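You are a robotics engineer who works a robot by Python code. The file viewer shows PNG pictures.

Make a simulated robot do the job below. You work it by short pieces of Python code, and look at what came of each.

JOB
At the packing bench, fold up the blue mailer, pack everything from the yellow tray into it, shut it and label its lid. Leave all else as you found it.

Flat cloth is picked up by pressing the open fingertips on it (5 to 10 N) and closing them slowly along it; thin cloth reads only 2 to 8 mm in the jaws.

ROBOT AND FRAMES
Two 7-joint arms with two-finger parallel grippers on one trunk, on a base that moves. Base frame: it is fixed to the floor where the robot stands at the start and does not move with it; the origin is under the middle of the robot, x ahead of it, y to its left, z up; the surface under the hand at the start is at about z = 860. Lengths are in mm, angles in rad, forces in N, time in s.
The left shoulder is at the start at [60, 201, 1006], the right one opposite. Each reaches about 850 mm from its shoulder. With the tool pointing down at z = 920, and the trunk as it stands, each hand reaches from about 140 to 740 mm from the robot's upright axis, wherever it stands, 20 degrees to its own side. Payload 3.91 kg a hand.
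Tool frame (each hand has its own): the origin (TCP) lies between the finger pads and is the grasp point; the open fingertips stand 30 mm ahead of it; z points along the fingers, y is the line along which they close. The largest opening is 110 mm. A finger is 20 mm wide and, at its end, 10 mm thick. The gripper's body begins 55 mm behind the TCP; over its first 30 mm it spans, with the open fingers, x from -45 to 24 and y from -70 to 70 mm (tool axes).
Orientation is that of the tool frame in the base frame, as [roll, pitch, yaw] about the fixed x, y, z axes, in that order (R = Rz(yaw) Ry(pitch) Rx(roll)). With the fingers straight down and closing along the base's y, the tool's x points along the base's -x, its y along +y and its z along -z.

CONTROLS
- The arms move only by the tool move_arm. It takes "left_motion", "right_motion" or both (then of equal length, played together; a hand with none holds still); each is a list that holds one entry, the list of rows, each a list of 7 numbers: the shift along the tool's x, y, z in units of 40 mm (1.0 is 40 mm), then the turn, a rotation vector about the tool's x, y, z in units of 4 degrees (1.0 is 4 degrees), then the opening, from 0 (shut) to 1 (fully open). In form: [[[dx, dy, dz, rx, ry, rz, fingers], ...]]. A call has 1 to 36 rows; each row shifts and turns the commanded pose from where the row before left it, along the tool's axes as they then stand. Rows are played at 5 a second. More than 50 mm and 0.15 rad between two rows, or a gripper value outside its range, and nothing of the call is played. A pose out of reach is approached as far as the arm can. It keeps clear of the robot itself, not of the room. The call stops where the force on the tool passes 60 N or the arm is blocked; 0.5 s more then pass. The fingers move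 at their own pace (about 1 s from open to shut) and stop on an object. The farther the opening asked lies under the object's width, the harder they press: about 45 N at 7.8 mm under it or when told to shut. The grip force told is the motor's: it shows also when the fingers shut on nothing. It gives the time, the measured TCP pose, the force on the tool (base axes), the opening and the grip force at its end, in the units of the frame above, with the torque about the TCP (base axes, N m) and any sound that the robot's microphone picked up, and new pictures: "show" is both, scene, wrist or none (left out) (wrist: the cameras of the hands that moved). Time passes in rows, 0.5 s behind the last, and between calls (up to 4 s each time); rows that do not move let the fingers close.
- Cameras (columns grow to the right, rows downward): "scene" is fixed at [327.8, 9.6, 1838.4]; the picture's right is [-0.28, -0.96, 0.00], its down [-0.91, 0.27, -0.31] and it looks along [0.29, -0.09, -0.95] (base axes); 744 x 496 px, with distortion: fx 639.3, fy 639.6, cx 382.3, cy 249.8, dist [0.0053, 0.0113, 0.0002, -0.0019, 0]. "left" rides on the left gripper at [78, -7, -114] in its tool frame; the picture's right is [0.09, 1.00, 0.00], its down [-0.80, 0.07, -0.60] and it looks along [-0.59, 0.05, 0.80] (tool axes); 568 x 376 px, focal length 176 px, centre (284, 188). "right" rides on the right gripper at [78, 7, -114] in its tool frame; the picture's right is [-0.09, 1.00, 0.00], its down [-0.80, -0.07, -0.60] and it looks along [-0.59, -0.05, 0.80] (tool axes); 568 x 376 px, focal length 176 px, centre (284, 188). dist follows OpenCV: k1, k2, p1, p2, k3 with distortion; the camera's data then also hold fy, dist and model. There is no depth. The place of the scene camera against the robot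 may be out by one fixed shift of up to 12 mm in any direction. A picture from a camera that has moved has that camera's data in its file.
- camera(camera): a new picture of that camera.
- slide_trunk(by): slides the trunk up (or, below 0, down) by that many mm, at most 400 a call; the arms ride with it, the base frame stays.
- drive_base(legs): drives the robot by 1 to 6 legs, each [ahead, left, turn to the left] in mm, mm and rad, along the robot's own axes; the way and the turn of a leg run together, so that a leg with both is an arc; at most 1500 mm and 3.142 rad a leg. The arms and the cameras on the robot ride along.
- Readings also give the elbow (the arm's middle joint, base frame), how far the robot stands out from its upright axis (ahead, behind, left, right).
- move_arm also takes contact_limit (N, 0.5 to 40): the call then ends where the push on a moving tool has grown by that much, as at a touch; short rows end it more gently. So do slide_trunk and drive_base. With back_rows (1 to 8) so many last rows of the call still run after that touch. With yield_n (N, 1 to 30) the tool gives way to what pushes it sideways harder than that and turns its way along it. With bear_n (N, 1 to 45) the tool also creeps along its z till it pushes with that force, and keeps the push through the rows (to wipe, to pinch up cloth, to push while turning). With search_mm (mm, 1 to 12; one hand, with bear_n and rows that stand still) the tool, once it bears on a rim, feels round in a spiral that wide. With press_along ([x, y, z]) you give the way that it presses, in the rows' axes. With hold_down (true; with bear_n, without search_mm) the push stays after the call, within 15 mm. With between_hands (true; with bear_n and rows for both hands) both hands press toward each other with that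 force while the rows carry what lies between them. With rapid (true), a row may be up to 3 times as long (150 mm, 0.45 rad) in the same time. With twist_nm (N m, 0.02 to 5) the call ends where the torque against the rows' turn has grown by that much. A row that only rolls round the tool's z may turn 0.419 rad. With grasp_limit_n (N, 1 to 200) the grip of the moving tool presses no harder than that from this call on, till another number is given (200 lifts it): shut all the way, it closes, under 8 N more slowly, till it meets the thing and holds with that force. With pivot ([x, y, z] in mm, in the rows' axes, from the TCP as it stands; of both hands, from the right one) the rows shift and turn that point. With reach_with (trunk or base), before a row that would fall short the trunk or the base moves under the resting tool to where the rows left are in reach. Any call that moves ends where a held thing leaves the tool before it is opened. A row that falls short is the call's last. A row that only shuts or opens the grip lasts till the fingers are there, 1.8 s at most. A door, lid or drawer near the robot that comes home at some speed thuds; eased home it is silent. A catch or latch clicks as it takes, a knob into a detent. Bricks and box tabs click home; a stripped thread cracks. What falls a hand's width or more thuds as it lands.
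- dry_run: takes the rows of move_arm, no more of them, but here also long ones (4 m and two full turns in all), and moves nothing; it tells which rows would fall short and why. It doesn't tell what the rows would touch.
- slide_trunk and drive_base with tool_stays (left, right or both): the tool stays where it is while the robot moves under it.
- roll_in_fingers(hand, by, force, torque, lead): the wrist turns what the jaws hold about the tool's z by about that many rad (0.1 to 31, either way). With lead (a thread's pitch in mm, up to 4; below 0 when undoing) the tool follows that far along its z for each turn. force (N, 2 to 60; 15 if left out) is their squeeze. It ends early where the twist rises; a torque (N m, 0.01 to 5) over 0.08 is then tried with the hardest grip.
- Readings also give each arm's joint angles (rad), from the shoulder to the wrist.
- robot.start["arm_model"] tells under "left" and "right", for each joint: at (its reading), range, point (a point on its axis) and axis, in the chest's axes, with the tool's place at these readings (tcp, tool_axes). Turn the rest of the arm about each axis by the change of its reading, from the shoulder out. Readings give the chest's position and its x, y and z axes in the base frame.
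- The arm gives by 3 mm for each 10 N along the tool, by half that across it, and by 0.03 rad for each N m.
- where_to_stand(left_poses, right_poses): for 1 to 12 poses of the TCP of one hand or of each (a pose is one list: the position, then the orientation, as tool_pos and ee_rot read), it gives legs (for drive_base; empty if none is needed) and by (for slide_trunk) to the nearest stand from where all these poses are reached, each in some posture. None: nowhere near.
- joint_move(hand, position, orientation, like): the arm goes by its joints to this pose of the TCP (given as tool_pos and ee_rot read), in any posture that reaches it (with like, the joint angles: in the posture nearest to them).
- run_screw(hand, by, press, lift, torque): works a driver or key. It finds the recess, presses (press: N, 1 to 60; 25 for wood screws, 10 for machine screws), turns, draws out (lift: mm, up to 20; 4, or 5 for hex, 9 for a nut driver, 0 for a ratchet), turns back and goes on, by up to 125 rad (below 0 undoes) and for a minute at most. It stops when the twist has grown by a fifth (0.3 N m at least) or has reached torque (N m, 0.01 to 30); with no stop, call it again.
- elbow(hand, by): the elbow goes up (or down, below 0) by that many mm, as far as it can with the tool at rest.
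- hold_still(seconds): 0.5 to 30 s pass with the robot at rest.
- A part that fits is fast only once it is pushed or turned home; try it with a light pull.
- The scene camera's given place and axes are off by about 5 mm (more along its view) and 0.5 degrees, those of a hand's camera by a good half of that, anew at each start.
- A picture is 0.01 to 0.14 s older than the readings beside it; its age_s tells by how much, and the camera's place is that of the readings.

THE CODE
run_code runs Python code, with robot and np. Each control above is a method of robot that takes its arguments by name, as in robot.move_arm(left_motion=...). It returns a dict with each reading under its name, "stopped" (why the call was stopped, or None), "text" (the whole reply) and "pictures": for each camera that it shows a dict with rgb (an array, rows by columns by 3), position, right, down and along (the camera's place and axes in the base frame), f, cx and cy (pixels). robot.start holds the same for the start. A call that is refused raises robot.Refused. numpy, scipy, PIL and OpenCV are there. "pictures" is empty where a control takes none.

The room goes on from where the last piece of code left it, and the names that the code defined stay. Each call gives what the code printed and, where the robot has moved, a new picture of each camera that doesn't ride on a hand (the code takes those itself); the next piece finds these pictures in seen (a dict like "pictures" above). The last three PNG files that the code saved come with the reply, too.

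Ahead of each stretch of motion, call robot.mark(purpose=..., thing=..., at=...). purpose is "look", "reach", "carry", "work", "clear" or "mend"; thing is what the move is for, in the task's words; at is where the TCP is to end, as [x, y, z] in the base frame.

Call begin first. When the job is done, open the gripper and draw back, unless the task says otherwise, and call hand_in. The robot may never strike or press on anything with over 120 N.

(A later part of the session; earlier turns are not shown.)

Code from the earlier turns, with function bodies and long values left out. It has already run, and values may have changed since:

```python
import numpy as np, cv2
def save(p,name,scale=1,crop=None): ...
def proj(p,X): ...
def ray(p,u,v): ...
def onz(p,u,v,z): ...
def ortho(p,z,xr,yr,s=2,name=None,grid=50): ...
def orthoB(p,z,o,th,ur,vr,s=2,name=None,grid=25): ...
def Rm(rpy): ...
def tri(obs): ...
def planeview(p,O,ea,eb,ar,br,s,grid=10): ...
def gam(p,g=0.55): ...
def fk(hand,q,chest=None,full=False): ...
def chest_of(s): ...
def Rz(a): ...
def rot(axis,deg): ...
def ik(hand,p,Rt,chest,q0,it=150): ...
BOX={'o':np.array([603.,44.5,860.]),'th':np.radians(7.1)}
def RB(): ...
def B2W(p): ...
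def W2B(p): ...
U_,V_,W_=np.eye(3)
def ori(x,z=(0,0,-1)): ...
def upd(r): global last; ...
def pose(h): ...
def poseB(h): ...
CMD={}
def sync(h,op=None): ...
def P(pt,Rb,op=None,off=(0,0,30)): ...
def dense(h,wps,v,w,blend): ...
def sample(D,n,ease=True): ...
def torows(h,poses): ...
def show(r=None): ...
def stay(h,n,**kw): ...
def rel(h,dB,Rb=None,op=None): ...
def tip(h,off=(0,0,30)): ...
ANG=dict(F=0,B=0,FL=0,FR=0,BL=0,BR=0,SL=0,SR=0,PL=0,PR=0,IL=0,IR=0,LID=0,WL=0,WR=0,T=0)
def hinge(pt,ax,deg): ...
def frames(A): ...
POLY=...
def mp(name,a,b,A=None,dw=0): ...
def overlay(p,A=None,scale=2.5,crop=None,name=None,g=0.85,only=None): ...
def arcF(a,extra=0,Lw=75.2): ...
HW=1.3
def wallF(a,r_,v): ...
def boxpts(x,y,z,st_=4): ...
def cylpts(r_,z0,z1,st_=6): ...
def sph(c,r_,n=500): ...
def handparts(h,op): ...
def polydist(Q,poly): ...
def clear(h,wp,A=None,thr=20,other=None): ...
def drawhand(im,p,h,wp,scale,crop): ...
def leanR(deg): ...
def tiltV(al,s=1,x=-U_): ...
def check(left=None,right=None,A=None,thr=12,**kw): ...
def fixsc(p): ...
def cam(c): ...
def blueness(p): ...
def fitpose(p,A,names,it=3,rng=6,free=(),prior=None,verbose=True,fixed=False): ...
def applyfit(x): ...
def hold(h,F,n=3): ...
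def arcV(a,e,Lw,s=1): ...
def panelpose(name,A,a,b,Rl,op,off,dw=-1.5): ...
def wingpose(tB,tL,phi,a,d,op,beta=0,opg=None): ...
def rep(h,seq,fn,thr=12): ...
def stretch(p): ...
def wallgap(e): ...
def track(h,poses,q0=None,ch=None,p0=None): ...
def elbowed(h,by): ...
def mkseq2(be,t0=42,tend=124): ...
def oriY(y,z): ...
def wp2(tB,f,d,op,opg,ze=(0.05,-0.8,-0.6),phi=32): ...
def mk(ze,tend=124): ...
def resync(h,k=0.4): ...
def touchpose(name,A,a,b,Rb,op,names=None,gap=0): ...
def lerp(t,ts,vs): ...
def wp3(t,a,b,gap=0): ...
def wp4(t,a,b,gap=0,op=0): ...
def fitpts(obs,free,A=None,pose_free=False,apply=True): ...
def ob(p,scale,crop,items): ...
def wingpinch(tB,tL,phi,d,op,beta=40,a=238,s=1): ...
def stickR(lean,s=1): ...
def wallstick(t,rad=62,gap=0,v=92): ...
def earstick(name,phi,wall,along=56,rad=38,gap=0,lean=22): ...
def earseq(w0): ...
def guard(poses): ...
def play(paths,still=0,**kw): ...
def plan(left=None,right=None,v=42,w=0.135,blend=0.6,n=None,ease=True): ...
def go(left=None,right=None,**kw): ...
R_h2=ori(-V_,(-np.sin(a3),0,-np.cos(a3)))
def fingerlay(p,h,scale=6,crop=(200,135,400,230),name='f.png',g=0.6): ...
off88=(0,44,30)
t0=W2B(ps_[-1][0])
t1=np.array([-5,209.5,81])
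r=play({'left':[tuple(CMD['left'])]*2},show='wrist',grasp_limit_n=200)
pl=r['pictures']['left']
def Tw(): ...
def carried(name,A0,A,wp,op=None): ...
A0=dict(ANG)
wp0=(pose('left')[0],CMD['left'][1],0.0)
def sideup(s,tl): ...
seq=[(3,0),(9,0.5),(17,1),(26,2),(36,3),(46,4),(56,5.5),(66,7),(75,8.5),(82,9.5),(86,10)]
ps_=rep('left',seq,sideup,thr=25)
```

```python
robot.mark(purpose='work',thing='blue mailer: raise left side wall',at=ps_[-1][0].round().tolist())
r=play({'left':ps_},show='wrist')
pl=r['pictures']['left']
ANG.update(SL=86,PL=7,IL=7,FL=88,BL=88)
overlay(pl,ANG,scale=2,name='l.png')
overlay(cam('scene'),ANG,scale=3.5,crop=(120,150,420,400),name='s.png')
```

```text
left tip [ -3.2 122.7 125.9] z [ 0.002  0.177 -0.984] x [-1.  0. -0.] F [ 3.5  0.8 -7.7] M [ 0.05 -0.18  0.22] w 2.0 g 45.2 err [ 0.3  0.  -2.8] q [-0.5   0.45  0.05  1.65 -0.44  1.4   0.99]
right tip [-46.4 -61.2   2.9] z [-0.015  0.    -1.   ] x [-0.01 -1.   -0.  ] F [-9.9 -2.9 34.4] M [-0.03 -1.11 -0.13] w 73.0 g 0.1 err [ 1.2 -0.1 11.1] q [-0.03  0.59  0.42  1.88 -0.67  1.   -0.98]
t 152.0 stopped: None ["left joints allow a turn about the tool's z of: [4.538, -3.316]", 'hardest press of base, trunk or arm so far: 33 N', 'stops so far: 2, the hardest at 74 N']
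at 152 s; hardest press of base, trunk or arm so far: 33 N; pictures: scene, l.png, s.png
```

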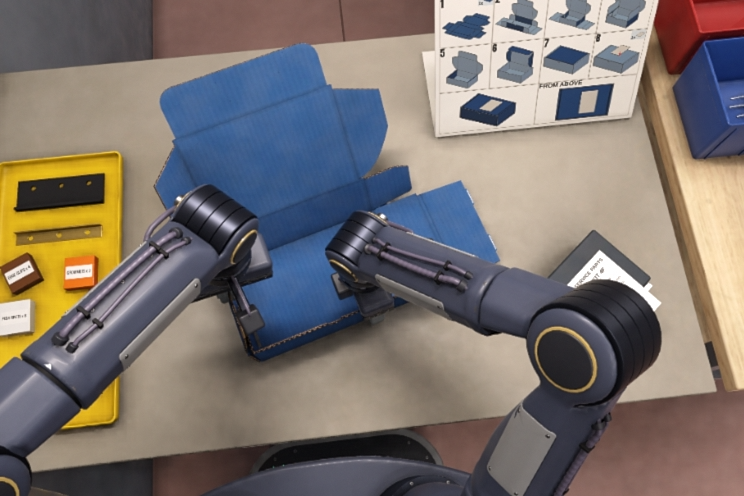

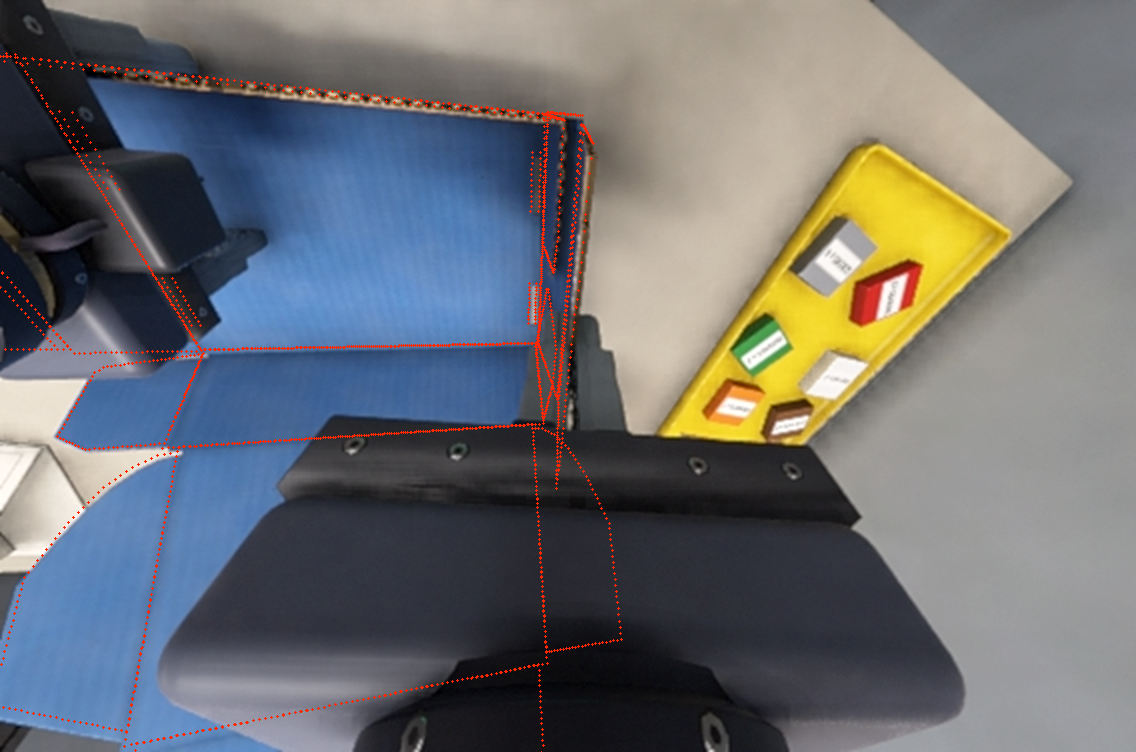

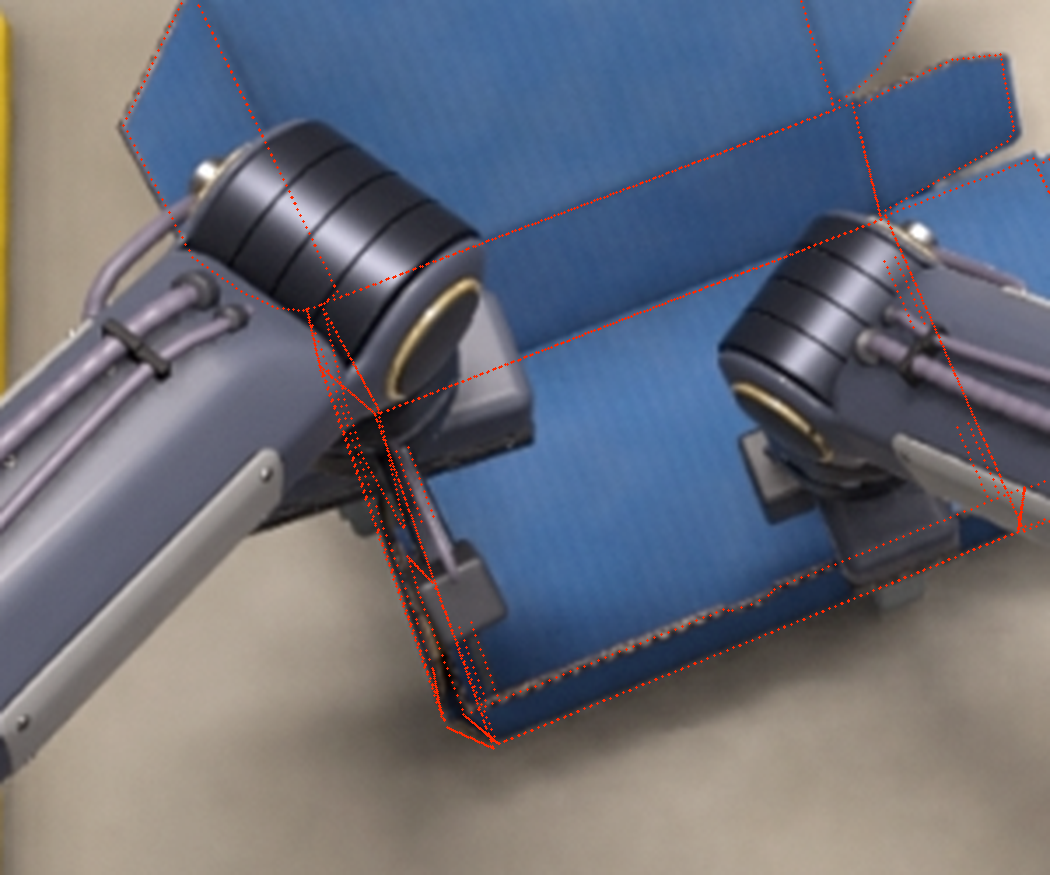

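```python
robot.mark(purpose='reach',thing='blue mailer: back of left inner wall',at=B2W((-10,232,178)).round().tolist())
Rv=tiltV(0)
ps_=[P((-3.5,125,124),tiltV(-9),0.25),P((-4,135,123),tiltV(-7),0.25),P((-5,155,124),tiltV(-4),0.25),P((-7,178,132),tiltV(-1),0.25),P((-9,200,146),Rv,0.25),P((-10,222,150),Rv,0.25),P((-10,232,147),Rv,0.25)]
r=play({'left':ps_},show='wrist')
pl=r['pictures']['left']
ANG.update(SL=45,PL=18,IL=18,FL=85,BL=81)
overlay(pl,ANG,scale=2,name='l.png')
overlay(cam('scene'),ANG,scale=3.5,crop=(120,150,420,400),name='s.png')
```

```text
left tip [ -7.4 230.4 147.1] z [ 0.002 -0.005 -1.   ] x [-1.    0.01 -0.  ] F [ 0.2 -0.   0.2] M [-0.01  0.02 -0.03] w 27.0 g 0.1 err [ 2.6 -1.5  0.1] q [-0.28  0.1  -0.01  1.86 -0.34  1.3   0.65]
right tip [-46.5 -61.4   2.8] z [-0.014 -0.003 -1.   ] x [-0.01 -1.    0.  ] F [-9.3 -2.3 33.1] M [-0.08 -1.16 -0.13] w 73.3 g 0.0 err [ 1.1 -0.2 11. ] q [-0.03  0.59  0.42  1.88 -0.67  0.99 -0.98]
t 153.7 stopped: None ["left joints allow a turn about the tool's z of: [3.665, -2.269]", 'hardest press of base, trunk or arm so far: 33 N', 'stops so far: 2, the hardest at 74 N']
at 154 s; hardest press of base, trunk or arm so far: 33 N; pictures: scene, l.png, s.png
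```

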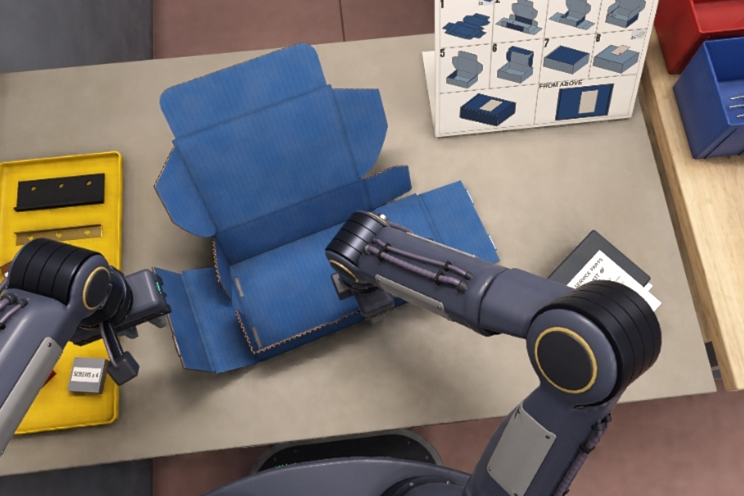

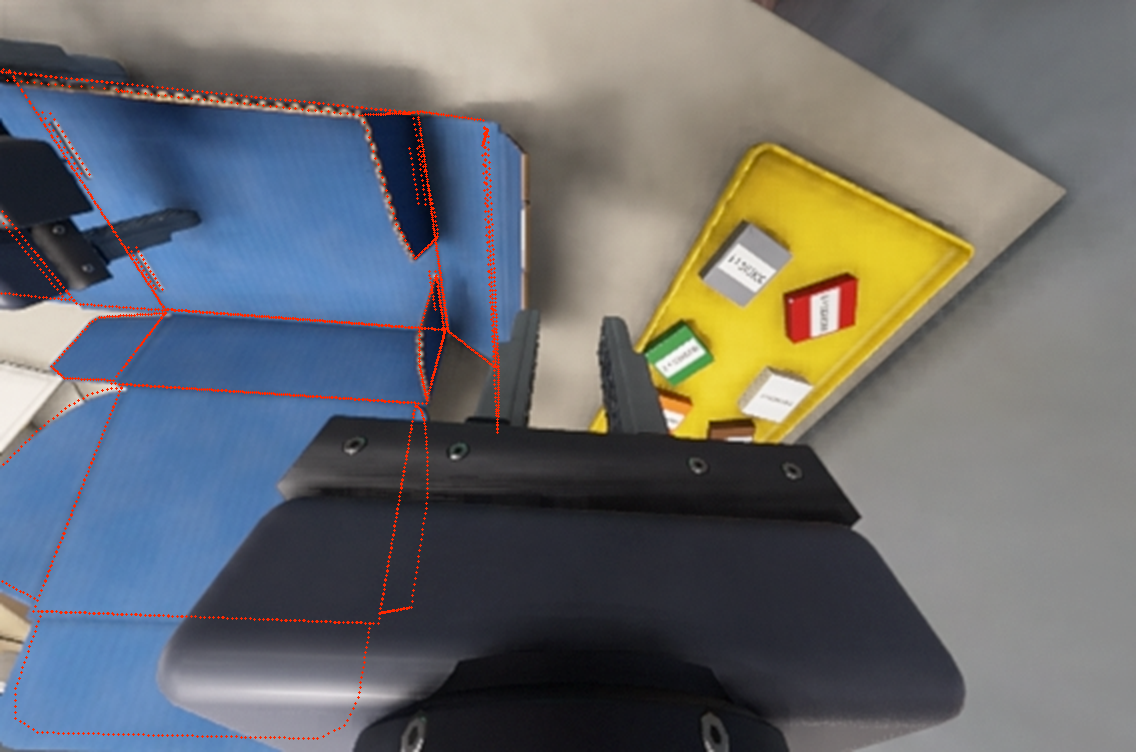

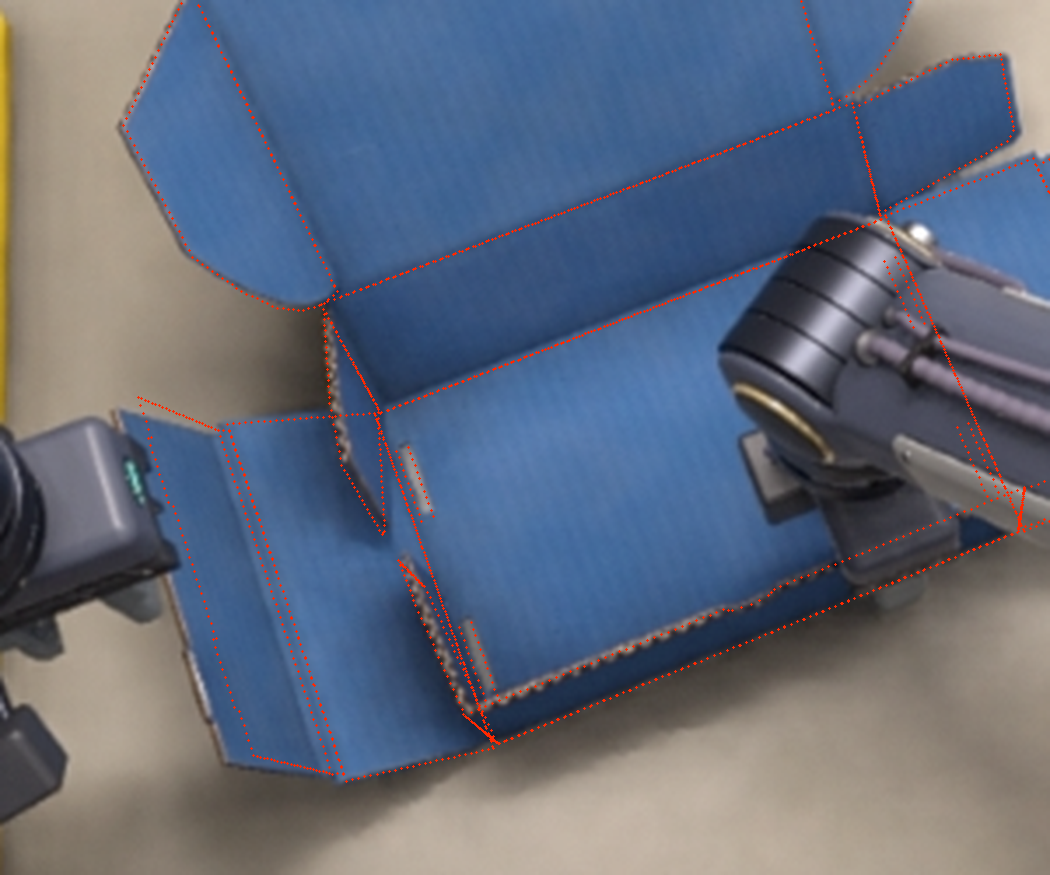

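```python
ps=cam('scene')
obs=ob(ps,3.5,(120,150),[('IL',-76,280.3,223,763),('IL',76,280.3,116,411),('SL',-82,201,335,780)])+ob(pl,2,(0,0),[('IL',-76,280.3,526,152),('SL',-82,201,497,121)])
fitpts(obs,['SL','IL'],A=dict(ANG,PL=16))
ANG['PL']=16
print(mp('IL',0,280.3),mp('IL',40,283.5),mp('SL',0,201))
overlay(pl,ANG,scale=4,crop=(170,40,330,230),name='l.png')
overlay(ps,ANG,scale=3.5,crop=(120,150,420,400),name='s.png')
```

```text
[ 0.  0. -0.] {'SL': 38.1, 'IL': 20.7} [2.9 1.8 2.4 2.2 0.3]
[  0.         207.97447827 123.32719261] [ 40.         208.81348364 126.41524539] [  0.         184.91359416  47.88620857]
at 154 s; hardest press of base, trunk or arm so far: 33 N; pictures: l.png, s.png
```

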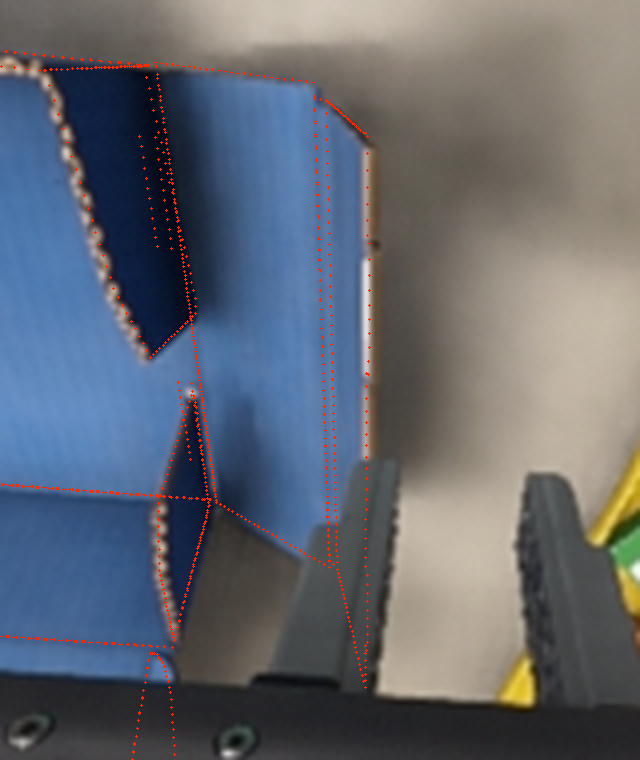

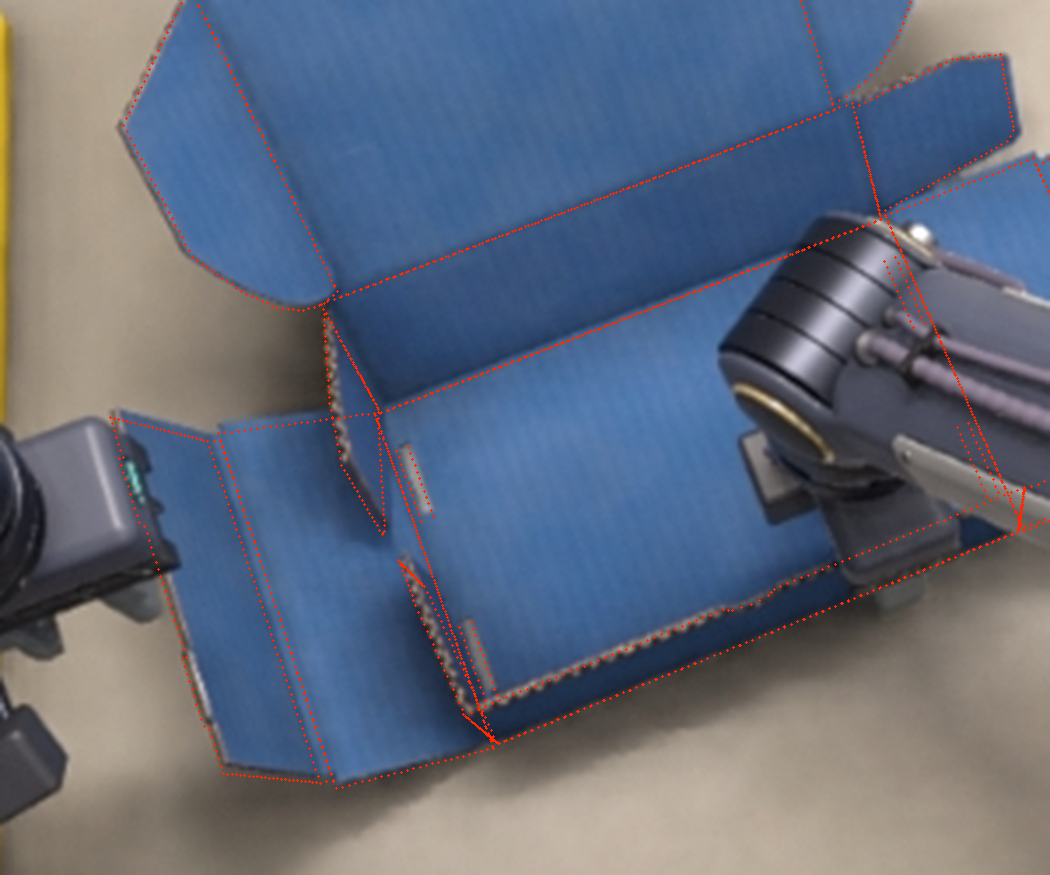

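```python
def backc(v,w,opmm,u=-10,s=1,Rb=None):
    "inner finger's back tip corner at (v,w)"
    return P((u,s*v,w),Rv if Rb is None else Rb,opmm/110,(0,-s*(opmm/2+10),30))
seq=[(219,125,27),(216,100,27),(195,88,30),(165,90,38),(137,96,46),(112,94,55),(97,89,55),(87,81,55)]
ps_=[backc(*s) for s in seq]
Atest=dict(ANG,B=88,SL=90,PL=45,IL=45,BL=90,FL=90)
for s,p_ in zip(seq,ps_): print(s,clear('left',p_,Atest,thr=30,other=(*pose('right'),0.673)))
for v,w,o in ((80,65,45),(78,50,41),(82,35,36),(90,25,28),(107,20,9)):
    print(v,w,clear('left',backc(v,w,o),Atest,thr=30,other=(*pose('right'),0.673)))
```

```text
(219, 125, 27) {}
(216, 100, 27) {}
(195, 88, 30) {}
(165, 90, 38) {'body/WL': 29}
(137, 96, 46) {'f-/FL': 30, 'f-/SL': 21, 'f-/PL': 20, 'f-/IL': 20, 'body/WL': 21}
(112, 94, 55) {'f-/FL': 25, 'f-/SL': 16, 'f-/PL': 11, 'f-/IL': 11, 'body/WL': 21}
(97, 89, 55) {'f-/FL': 25, 'f-/SL': 21, 'f-/PL': 14, 'f-/IL': 6, 'body/WL': 19}
(87, 81, 55) {'f+/SL': 26, 'f+/PL': 26, 'f-/FL': 28, 'f-/SL': 28, 'f-/PL': 22, 'f-/IL': -1, 'body/WL': 18}
80 65 {'f+/BL': 13, 'f+/FL': 11, 'f+/SL': 8, 'f+/PL': 8, 'f+/IL': 13, 'f-/PL': 29, 'f-/IL': 0, 'body/WL': 23}
78 50 {'f+/BL': 7, 'f+/FL': 5, 'f+/SL': 2, 'f+/PL': 2, 'f+/IL': 7, 'f-/IL': -1, 'body/WL': 25}
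82 35 {'f+/BL': 6, 'f+/FL': 4, 'f+/SL': 1, 'f+/PL': 1, 'f+/IL': 6, 'f-/FL': 30, 'f-/PL': 27, 'f-/IL': -1, 'body/WL': 23}
90 25 {'f+/bench': 25, 'f+/BL': 6, 'f+/FL': 4, 'f+/SL': 1, 'f+/PL': 1, 'f+/IL': 6, 'f-/bench': 25, 'f-/BL': 22, 'f-/FL': 22, 'f-/SL': 24, 'f-/PL': 19, 'f-/IL': 0, 'body/SL': 27, 'body/PL': 22, 'body/IL': 22, 'body/WL': 21}
107 20 {'f+/bench': 20, 'f+/BL': 5, 'f+/FL': 2, 'f+/SL': -1, 'f+/PL': 0, 'f+/IL': 4, 'f-/bench': 20, 'f-/BL': 7, 'f-/FL': 5, 'f-/SL': 7, 'f-/PL': 2, 'f-/IL': -1, 'body/FL': 30, 'body/SL': 22, 'body/PL': 17, 'body/IL': 17, 'body/WL': 18}
at 154 s; hardest press of base, trunk or arm so far: 33 N; pictures: none, as the robot has not moved
```

```python
robot.mark(purpose='work',thing='blue mailer: roll left inner wall over the ears',at=ps_[-1][0].round().tolist())
seq=[(217,133,27),(217,108,27),(205,92,29),(185,88,33),(163,90,38),(142,95,45),(124,96,52),(110,94,55),(98,89,55),(90,84,55),(87,81,55)]
ps_=[backc(*s,u=-11) for s in seq]
r=play({'left':ps_},show='wrist')
pl=r['pictures']['left']; ps=cam('scene')
ANG.update(SL=90,PL=45,IL=45,FL=90,BL=90,B=80)
overlay(pl,ANG,scale=2,name='l.png')
overlay(ps,ANG,scale=3,crop=(120,30,460,400),name='s.png')
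```

```text
left tip [-12.7 119.7  86.2] z [ 0.006 -0.023 -1.   ] x [-1.    0.   -0.01] F [ 1.5 -3.4 11.9] M [-0.53  0.01  0.15] w 55.2 g 1.9 err [-1.8 -4.2  5.2] q [-0.41  0.38  0.05  1.84 -0.36  1.09  0.92]
right tip [-46.4 -61.3   2.8] z [-0.014 -0.001 -1.   ] x [-0.01 -1.    0.  ] F [-8.1 -1.6 33.9] M [-0.06 -1.12 -0.12] w 73.3 g 0.1 err [ 1.2 -0.2 11. ] q [-0.03  0.59  0.42  1.88 -0.67  0.99 -0.98]
t 156.4 stopped: None ["left joints allow a turn about the tool's z of: [4.538, -3.491]", 'hardest press of base, trunk or arm so far: 33 N', 'stops so far: 2, the hardest at 74 N']
at 156 s; hardest press of base, trunk or arm so far: 33 N; pictures: scene, l.png, s.png
```

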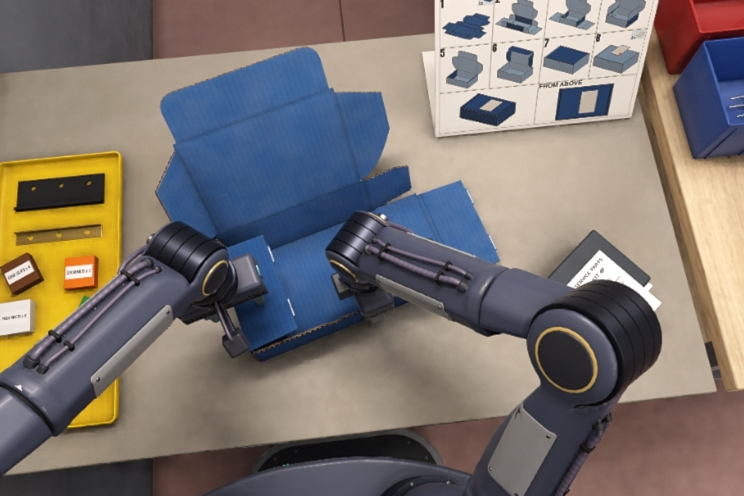

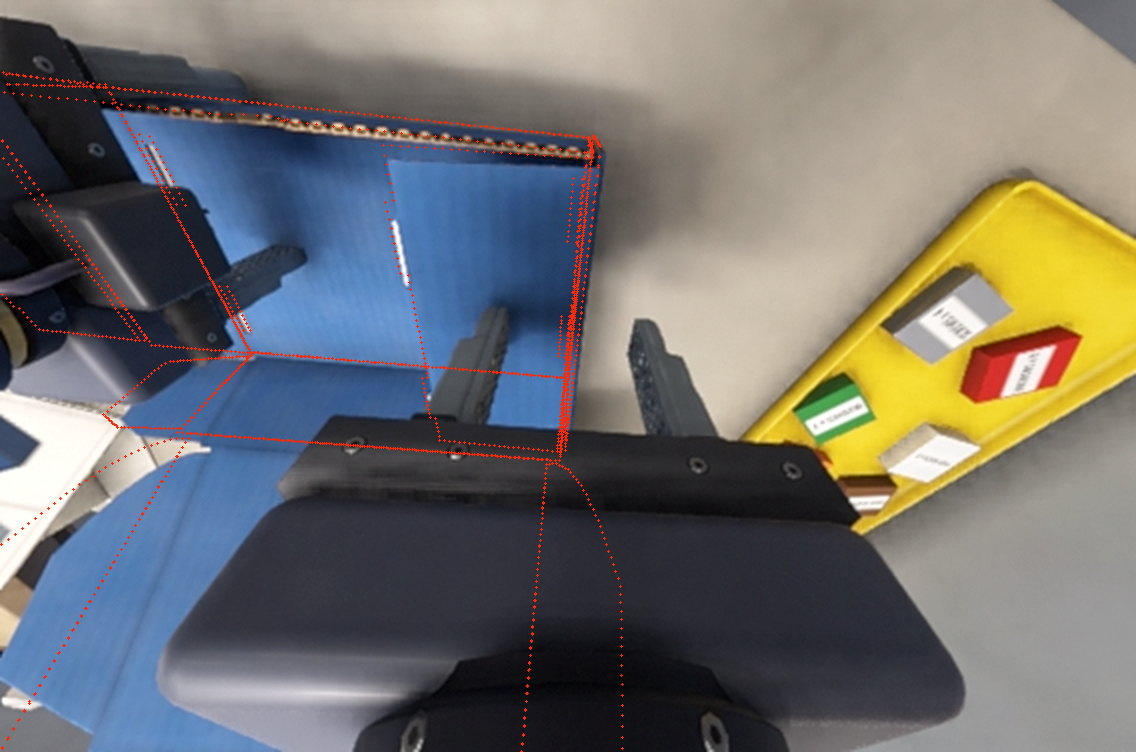

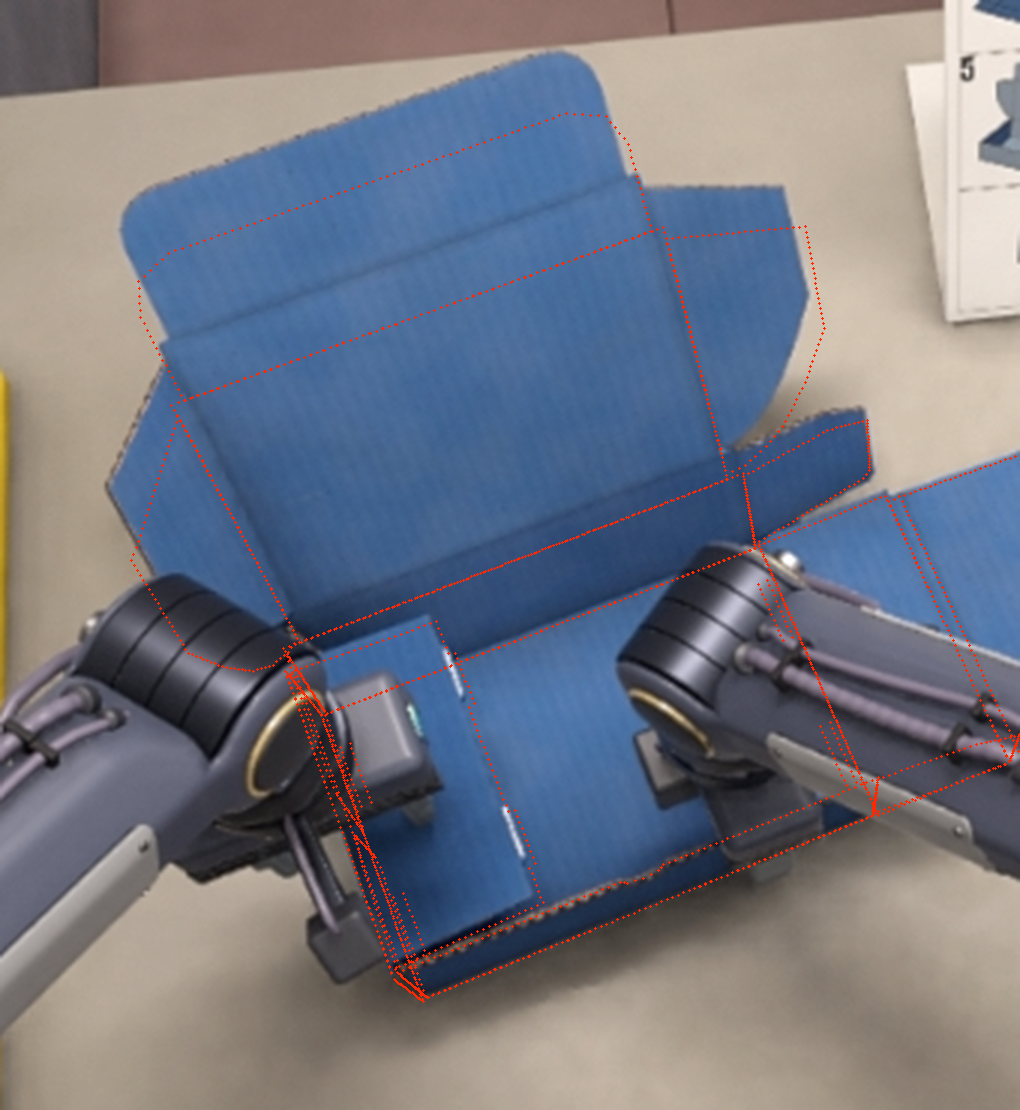

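```python
x=fitpose(ps,dict(ANG,B=67),['SR','IR','T','WR','LID','BR'],free=('B','LID'))
save(gam(pl,0.55),'l.png',scale=7,crop=(180,55,330,215))
save(gam(ps,0.55),'s.png',scale=7,crop=(190,200,330,375))
pr=cam('right'); save(gam(pr,0.7),'r.png',scale=2)
```

```text
fit 170 pts du,dv,dth [ 2.8  -1.65 -0.17] {'B': np.float64(70.2), 'LID': np.float64(-14.4)} med 0.25
at 156 s; hardest press of base, trunk or arm so far: 33 N; pictures: l.png, s.png, r.png
```

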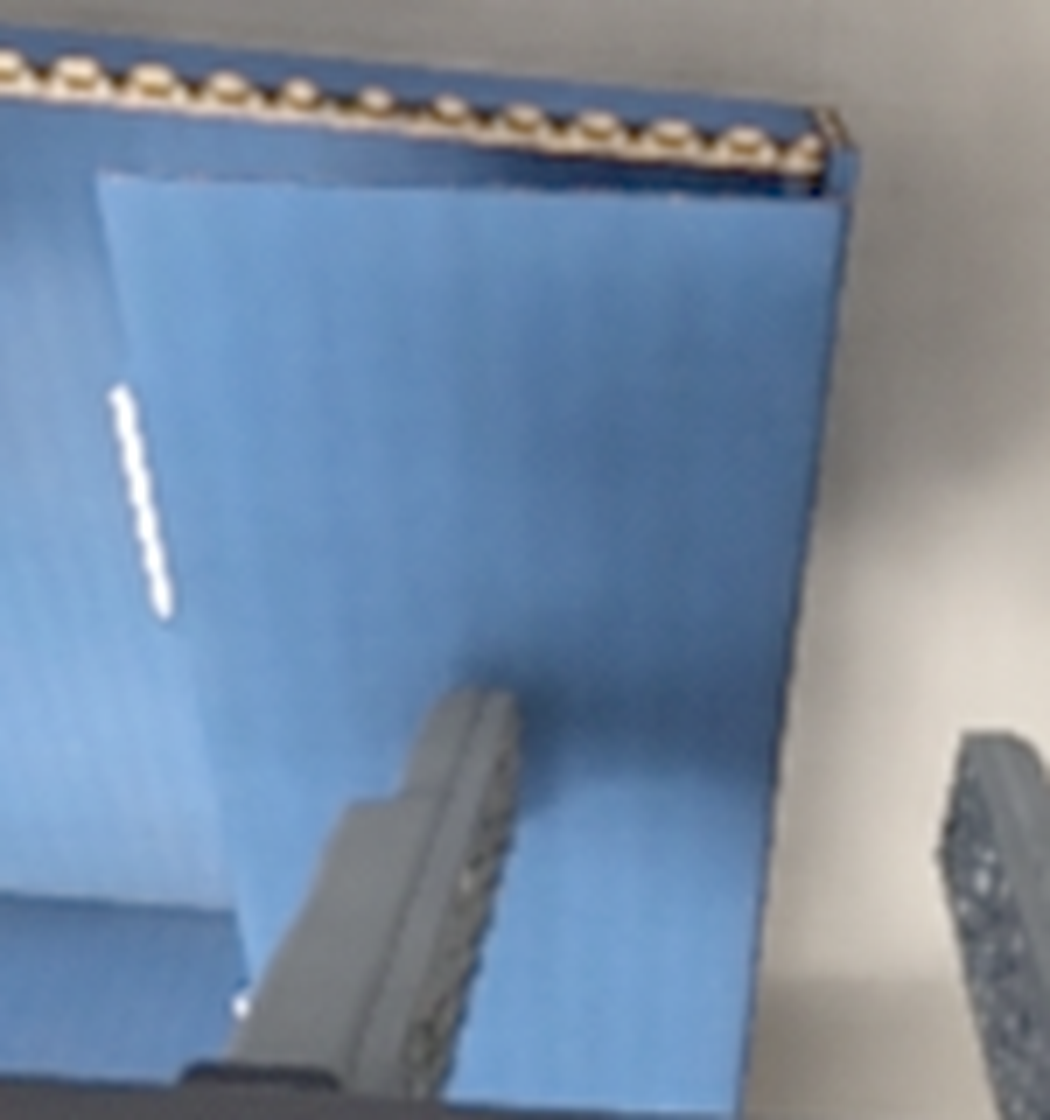

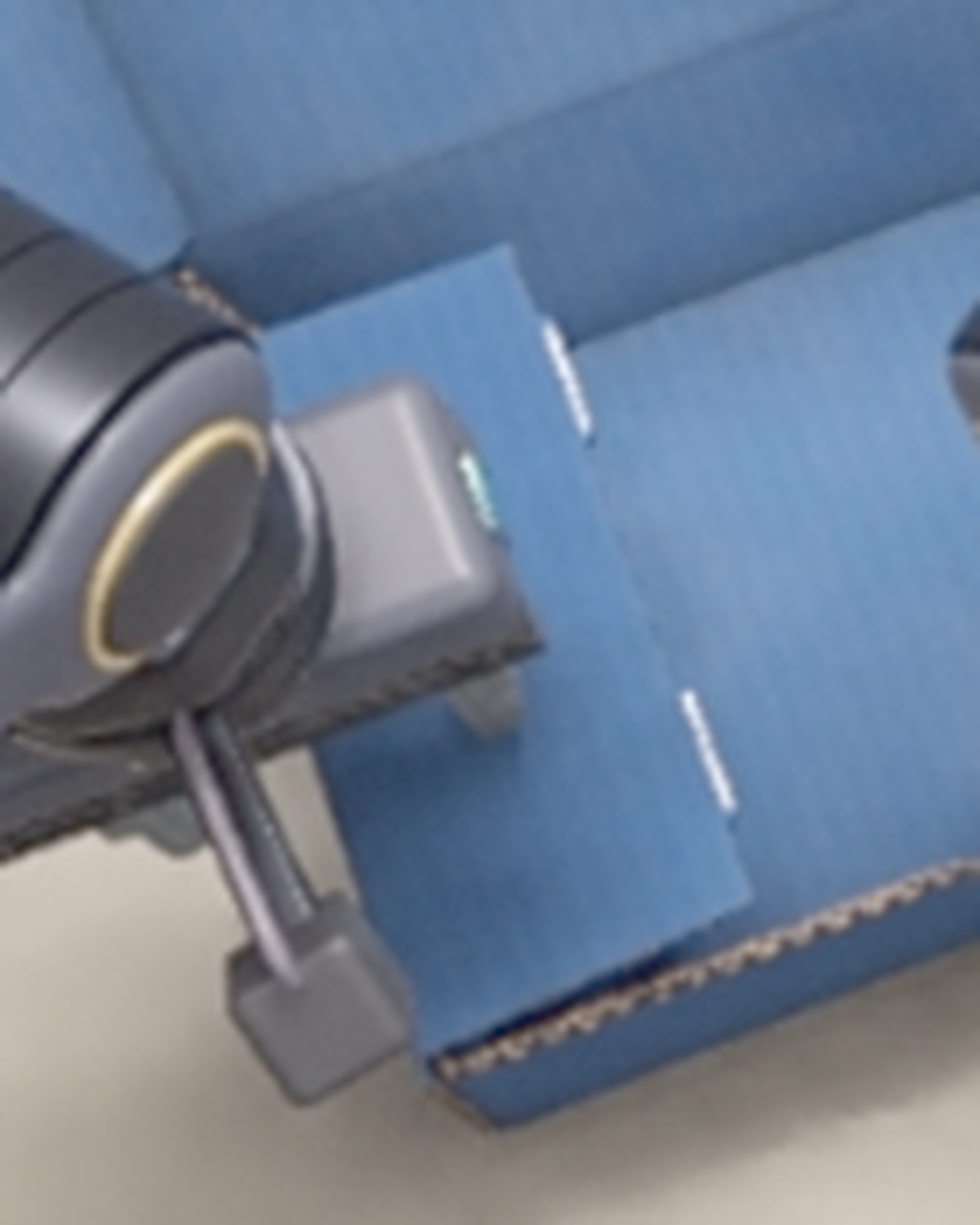

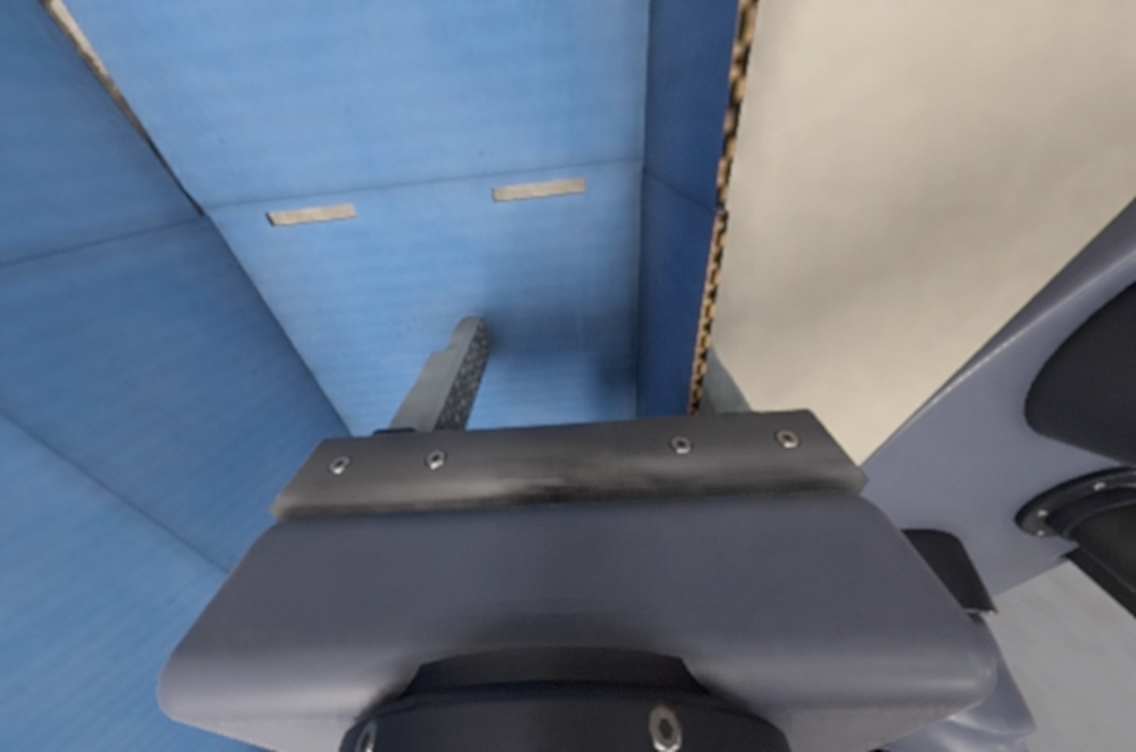

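```python
def px(u,v,scale,crop): return ((u+.5)/scale-.5+crop[0],(v+.5)/scale-.5+crop[1])
for n,a,b in (('IL hinge front',(845,205),(415,1045)),('IL free front',(97,172),(752,897)),('side top front',(855,150),(420,1085)),('tab front outer',(117,385),(733,812)),('tab front inner',(165,615),(686,690)),('front wall top corner',(822,160),(442,1068)),('floor corner',(828,105),(500,1130))):
    X=tri([(pl,*px(*a,7,(180,55))),(ps,*px(*b,7,(190,200)))])
    print(n,X if not isinstance(X,tuple) else (W2B(X[0]).round(1),X[1:]))
    print('   ',W2B(np.array(X)).round(1) if not isinstance(X,tuple) else '')
```

```text
IL hinge front (array([-76. , 124.2,  93.2]), ([array([-2.4,  1.1]), array([-0.9,  1. ])],))
    
IL free front (array([-72.1,  51.3,  87. ]), ([array([-0. ,  0.7]), array([0.1, 0.3])],))
    
side top front (array([-80.2, 126.7,  78.8]), ([array([-0.6,  0.2]), array([-0.2,  0.3])],))
    
tab front outer (array([-52.8,  48.8,  86.2]), ([array([-0.1, -1.1]), array([-0.2, -0.5])],))
    
tab front inner (array([-25.7,  49. ,  86.3]), ([array([-0.1, -0.4]), array([-0.1, -0.1])],))
    
front wall top corner (array([-78.2, 122.8,  74.4]), ([array([-1.7,  0.9]), array([-0.6,  0.8])],))
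    
floor corner (array([-79.4, 125.8,  -0.9]), ([array([-1.7,  0.7]), array([-0.9,  1. ])],))
at 156 s; hardest press of base, trunk or arm so far: 33 N; pictures: none, as the robot has not moved
```

```python
applyfit(x); ANG.update(B=70.2,LID=-14.4,PL=8,IL=84,SL=90,F=91)
for u_,v_ in ((436,137),(632,118),(422,52)):
    print('card',W2B(onz(ps,u_,v_,859.6)).round())
CARD=np.array([W2B(onz(ps,436,137,859.6)),W2B(onz(ps,632,118,859.6)),W2B(onz(ps,422,52,859.6))])
print('dispenser',[W2B(onz(ps,u_,v_,z_)).round() for u_,v_,z_ in ((594,230,920),(545,282,920),(650,279,920))])
print(earseq(70))
def es(phi,wall,al,lean): return earstick('FR',phi,wall,along=al,lean=lean)
seq=[(p_,72,56,15) for p_ in (0,20,50,90,125,152)]
for s in seq:
    wp,A=es(*s); print(s,W2B(wp[0]+30*wp[1][:,2]).round(),clear('right',wp,A,12,(*pose('left'),0.5)))
for lean in (15,25,35):
  for p_ in (-11,20,50,90,125,152):
    wp,A=earstick('BR',p_,70,lean=lean); print(lean,p_,W2B(wp[0]+30*wp[1][:,2]).round(),'wrist',W2B(wp[0]-205*wp[1][:,2]).round(),clear('right',wp,A,22,(*pose('left'),0.5)))
```

```text
card [ 164. -275.    0.]
card [  69. -603.    0.]
card [ 329. -321.    0.]
dispenser [array([-100., -417.,   60.]), array([-144., -311.,   60.]), array([-200., -458.,   60.])]
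[(0, 73), (8, 78), (20, 82), (35, 81), (52, 79), (70, 75), (88, 70), (106, 67), (123, 64), (138, 62), (148, 61), (152, 61)]
(0, 72, 56, 15) [-118. -179.   29.] {'f-/FR': 0}
(20, 72, 56, 15) [ -96. -184.   36.] {'f-/FR': 0}
(50, 72, 56, 15) [ -61. -171.   48.] {'f+/FR': 6, 'f-/FR': 0}
(90, 72, 56, 15) [ -39. -134.   55.] {'f+/FR': 0, 'f-/FR': 0}
(125, 72, 56, 15) [ -41. -102.   54.] {'f+/FR': 0, 'f-/FR': 5}
(152, 72, 56, 15) [-56. -80.  49.] {'f+/FR': 0, 'f-/FR': 8}
15 -11 [ 130. -173.   24.] wrist [ 130. -233.  251.] {'f+/bench': 21, 'f+/BR': 0, 'f+/WR': 15, 'f-/bench': 21, 'f-/BR': 15, 'f-/WR': 13, 'body/WR': -1}
15 20 [  99. -184.   35.] wrist [  99. -245.  262.] {'f+/BR': 0, 'f-/BR': 13, 'body/WR': 3}
15 50 [  63. -171.   48.] wrist [  63. -232.  275.] {'f+/BR': 0, 'f-/BR': 6}
15 90 [  41. -134.   56.] wrist [  41. -195.  283.] {'f+/BR': 0, 'f-/BR': 0}
15 125 [  43. -102.   55.] wrist [  43. -163.  282.] {'f+/BR': 5, 'f-/BR': 0}
15 152 [ 58. -80.  50.] wrist [  58. -141.  277.] {'f+/BR': 8, 'f-/BR': 0}
25 -11 [ 130. -173.   24.] wrist [ 130. -272.  237.] {'f+/bench': 20, 'f+/BR': 0, 'f-/bench': 20, 'f-/BR': 15, 'body/WR': -1}
25 20 [  96. -183.   36.] wrist [  96. -283.  249.] {'f+/BR': 0, 'f-/BR': 13, 'body/WR': 17}
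25 50 [  63. -170.   48.] wrist [  63. -270.  261.] {'f+/BR': 0, 'f-/BR': 6}
25 90 [  41. -134.   56.] wrist [  41. -233.  269.] {'f+/BR': 0, 'f-/BR': 0}
25 125 [  44. -102.   55.] wrist [  44. -201.  268.] {'f+/BR': 5, 'f-/BR': 0}
25 152 [ 59. -79.  50.] wrist [  59. -179.  263.] {'f+/BR': 8, 'f-/BR': 0, 'body/WR': 20}
35 -11 [ 130. -173.   24.] wrist [ 130. -307.  216.] {'f+/bench': 18, 'f+/BR': 0, 'f-/bench': 18, 'f-/BR': 15, 'body/WR': 7}
35 20 [  95. -183.   37.] wrist [  95. -318.  229.] {'f+/BR': 0, 'f-/BR': 13}
35 50 [  63. -170.   48.] wrist [  63. -305.  241.] {'f+/BR': 0, 'f-/BR': 6}
35 90 [  41. -132.   56.] wrist [  41. -267.  249.] {'f+/BR': 0, 'f-/BR': 0}
35 125 [  44. -101.   55.] wrist [  44. -236.  248.] {'f+/BR': 5, 'f-/BR': 0}
35 152 [ 60. -79.  49.] wrist [  60. -214.  242.] {'f+/BR': 8, 'f-/BR': 0, 'body/WR': 13}
at 156 s; hardest press of base, trunk or arm so far: 33 N; pictures: none, as the robot has not moved
```

```python
def fingertouch(name,A,a,b,Rb,op,fin,gap=0):
    "finger fin's tip aimed at blank point (a,b), set off the panel's outer face till it just touches"
    T=frames(A)[name]; pt=(T@np.array([a,b,HW,1]))[:3]; nrm=-T[:3,2]
    off=np.array([0,(1 if fin=='f+' else -1)*(op*55+5),30]); F=(handparts('right',op)[fin]-off)@Rb.T
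    for s in np.arange(50,-1,-0.5):
        if polydist((pt+nrm*s+F-T[:3,3])@T[:3,:3],POLY[name]).min()<1.5+gap: break
    return P(pt+nrm*s,Rb,op,off)
def earf(name,phi,wall,lean,op,along=56,rad=32,gap=0):
    sg=-1 if name[0]=='F' else 1; A=dict(ANG); A[name]=phi; A[name[0]]=wall
    if name=='BR': A.update(FR=84,F=72)
    return fingertouch(name,A,sg*(81+rad),-(123+along),stickR(lean,-1),op,'f+' if sg<0 else 'f-',gap),A
# card as a point cloud (leaning 20..30 deg)
e1=CARD[1]-CARD[0]; eb=CARD[2]-CARD[0]; eb/=np.linalg.norm(eb)
CARDP=np.array([CARD[0]+e1*a+h*(eb*np.sin(np.radians(t))+W_*np.cos(np.radians(t))) for a in np.linspace(0,0.5,18) for h in np.arange(0,330,10) for t in (15,30)])
from scipy.spatial import cKDTree
CT=cKDTree(CARDP)
def cardgap(h,wp): 
    X=W2B(wp[0]+np.vstack(list(handparts(h,wp[2]).values()))@wp[1].T); return round(CT.query(X)[0].min())
seqF=[(8,86,10),(28,88,10),(50,85,10),(72,79,10),(95,74,10),(118,71,10),(138,70,10),(152,70,10)]
wF=[]
for ph,wl,le in seqF:
    wp,A=earf('FR',ph,wl,le,0.673); wF.append(wp); print(ph,W2B(wp[0]+wp[1]@[0,37,30]).round(),clear('right',wp,A,20,(*pose('left'),0.5)))
seqB=[(-11,70,25,0.8,5),(10,70,25,0.8,0),(32,70,22,0.65,0),(55,70,18,0.45,0),(78,70,14,0.3,0),(100,70,12,0.2,0),(122,70,12,0.2,0),(140,70,12,0.2,0),(152,70,12,0.2,0)]
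wB=[]
for ph,wl,le,op,gp in seqB:
    wp,A=earf('BR',ph,wl,le,op,gap=gp); wB.append(wp); print(ph,W2B(wp[0]+wp[1]@[0,-op*55,30]).round(),clear('right',wp,A,25,(*pose('left'),0.5)),'card',cardgap('right',wp))
print(W2B(CMD['right'][0]+CMD['right'][1]@[0,37,30]))
```

```text
8 [ -79. -180.   33.] {'f+/FR': 0}
28 [ -60. -177.   34.] {'f+/FR': 0}
50 [ -44. -168.   36.] {'f+/FR': 0}
72 [ -33. -152.   42.] {'f+/FR': 0}
95 [ -30. -130.   48.] {'f+/FR': 0}
118 [ -34. -107.   49.] {'f+/FR': 0}
138 [-44. -89.  47.] {'f+/FR': 0}
152 [-54. -78.  43.] {'f+/FR': 0}
-11 [ 121. -173.   19.] {'f+/bench': 15, 'f-/bench': 15, 'f-/BR': 5, 'body/WR': 18} card 72
10 [  94. -181.   29.] {'f+/bench': 25, 'f-/bench': 25, 'f-/BR': 0} card 93
32 [  70. -178.   38.] {'f-/BR': 0} card 112
55 [  51. -165.   45.] {'f+/FR': 24, 'f-/BR': 0} card 130
78 [  38. -146.   49.] {'f+/BR': 12, 'f+/FR': 12, 'f-/BR': 0} card 149
100 [  33. -125.   51.] {'f+/BR': 8, 'f+/FR': 16, 'f-/BR': 0} card 165
122 [  37. -103.   50.] {'f+/BR': 17, 'f-/BR': 0} card 179
140 [ 46. -87.  46.] {'f+/BR': 23, 'f-/BR': 0} card 176
152 [ 54. -78.  43.] {'f-/BR': 0} card 171
[-87.18504626 -59.54883194  -7.70488212]
at 156 s; hardest press of base, trunk or arm so far: 33 N; pictures: none, as the robot has not moved
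```

```python
robot.mark(purpose='work',thing='blue mailer: fold front right ear in',at=wF[-1][0].round().tolist())
o73=(0,37,30)
pre=[P((-89,-61,11),R_h2,0.673,o73),P((-92,-88,23),stickR(3,-1),0.673,o73),P((-94,-128,30),stickR(6,-1),0.673,o73),P((-93,-166,33),stickR(9,-1),0.673,o73)]
r=play({'right':pre+wF},still=3,show='wrist')
pr=r['pictures']['right']; ps=cam('scene')
ANG.update(FR=152,F=72)
overlay(pr,ANG,scale=2,name='r.png')
overlay(ps,ANG,scale=3,crop=(120,30,520,400),name='s.png')
```

```text
left tip [-16.2 120.8  85.9] z [ 0.003 -0.021 -1.   ] x [-1.    0.01 -0.  ] F [-0.  -3.  10.7] M [-0.45 -0.    0.03] w 55.2 g 1.6 err [-2.1 -4.7  4.9] q [-0.41  0.37  0.05  1.84 -0.36  1.1   0.92]
right tip [-16.  -79.8  40.2] z [-0.043  0.174 -0.984] x [-0.   -0.98 -0.17] F [ 0.4 -0.1 -0.6] M [-0.04  0.02  0.04] w 74.1 g 0.0 err [ 2.6 -1.8 -3.1] q [ 0.11  0.58  0.47  1.69 -0.46  1.12 -1.27]
t 159.4 stopped: None ["right joints allow a turn about the tool's z of: [5.411, -2.269]", 'hardest press of base, trunk or arm so far: 33 N', 'stops so far: 2, the hardest at 74 N']
at 159 s; hardest press of base, trunk or arm so far: 33 N; pictures: scene, r.png, s.png
```

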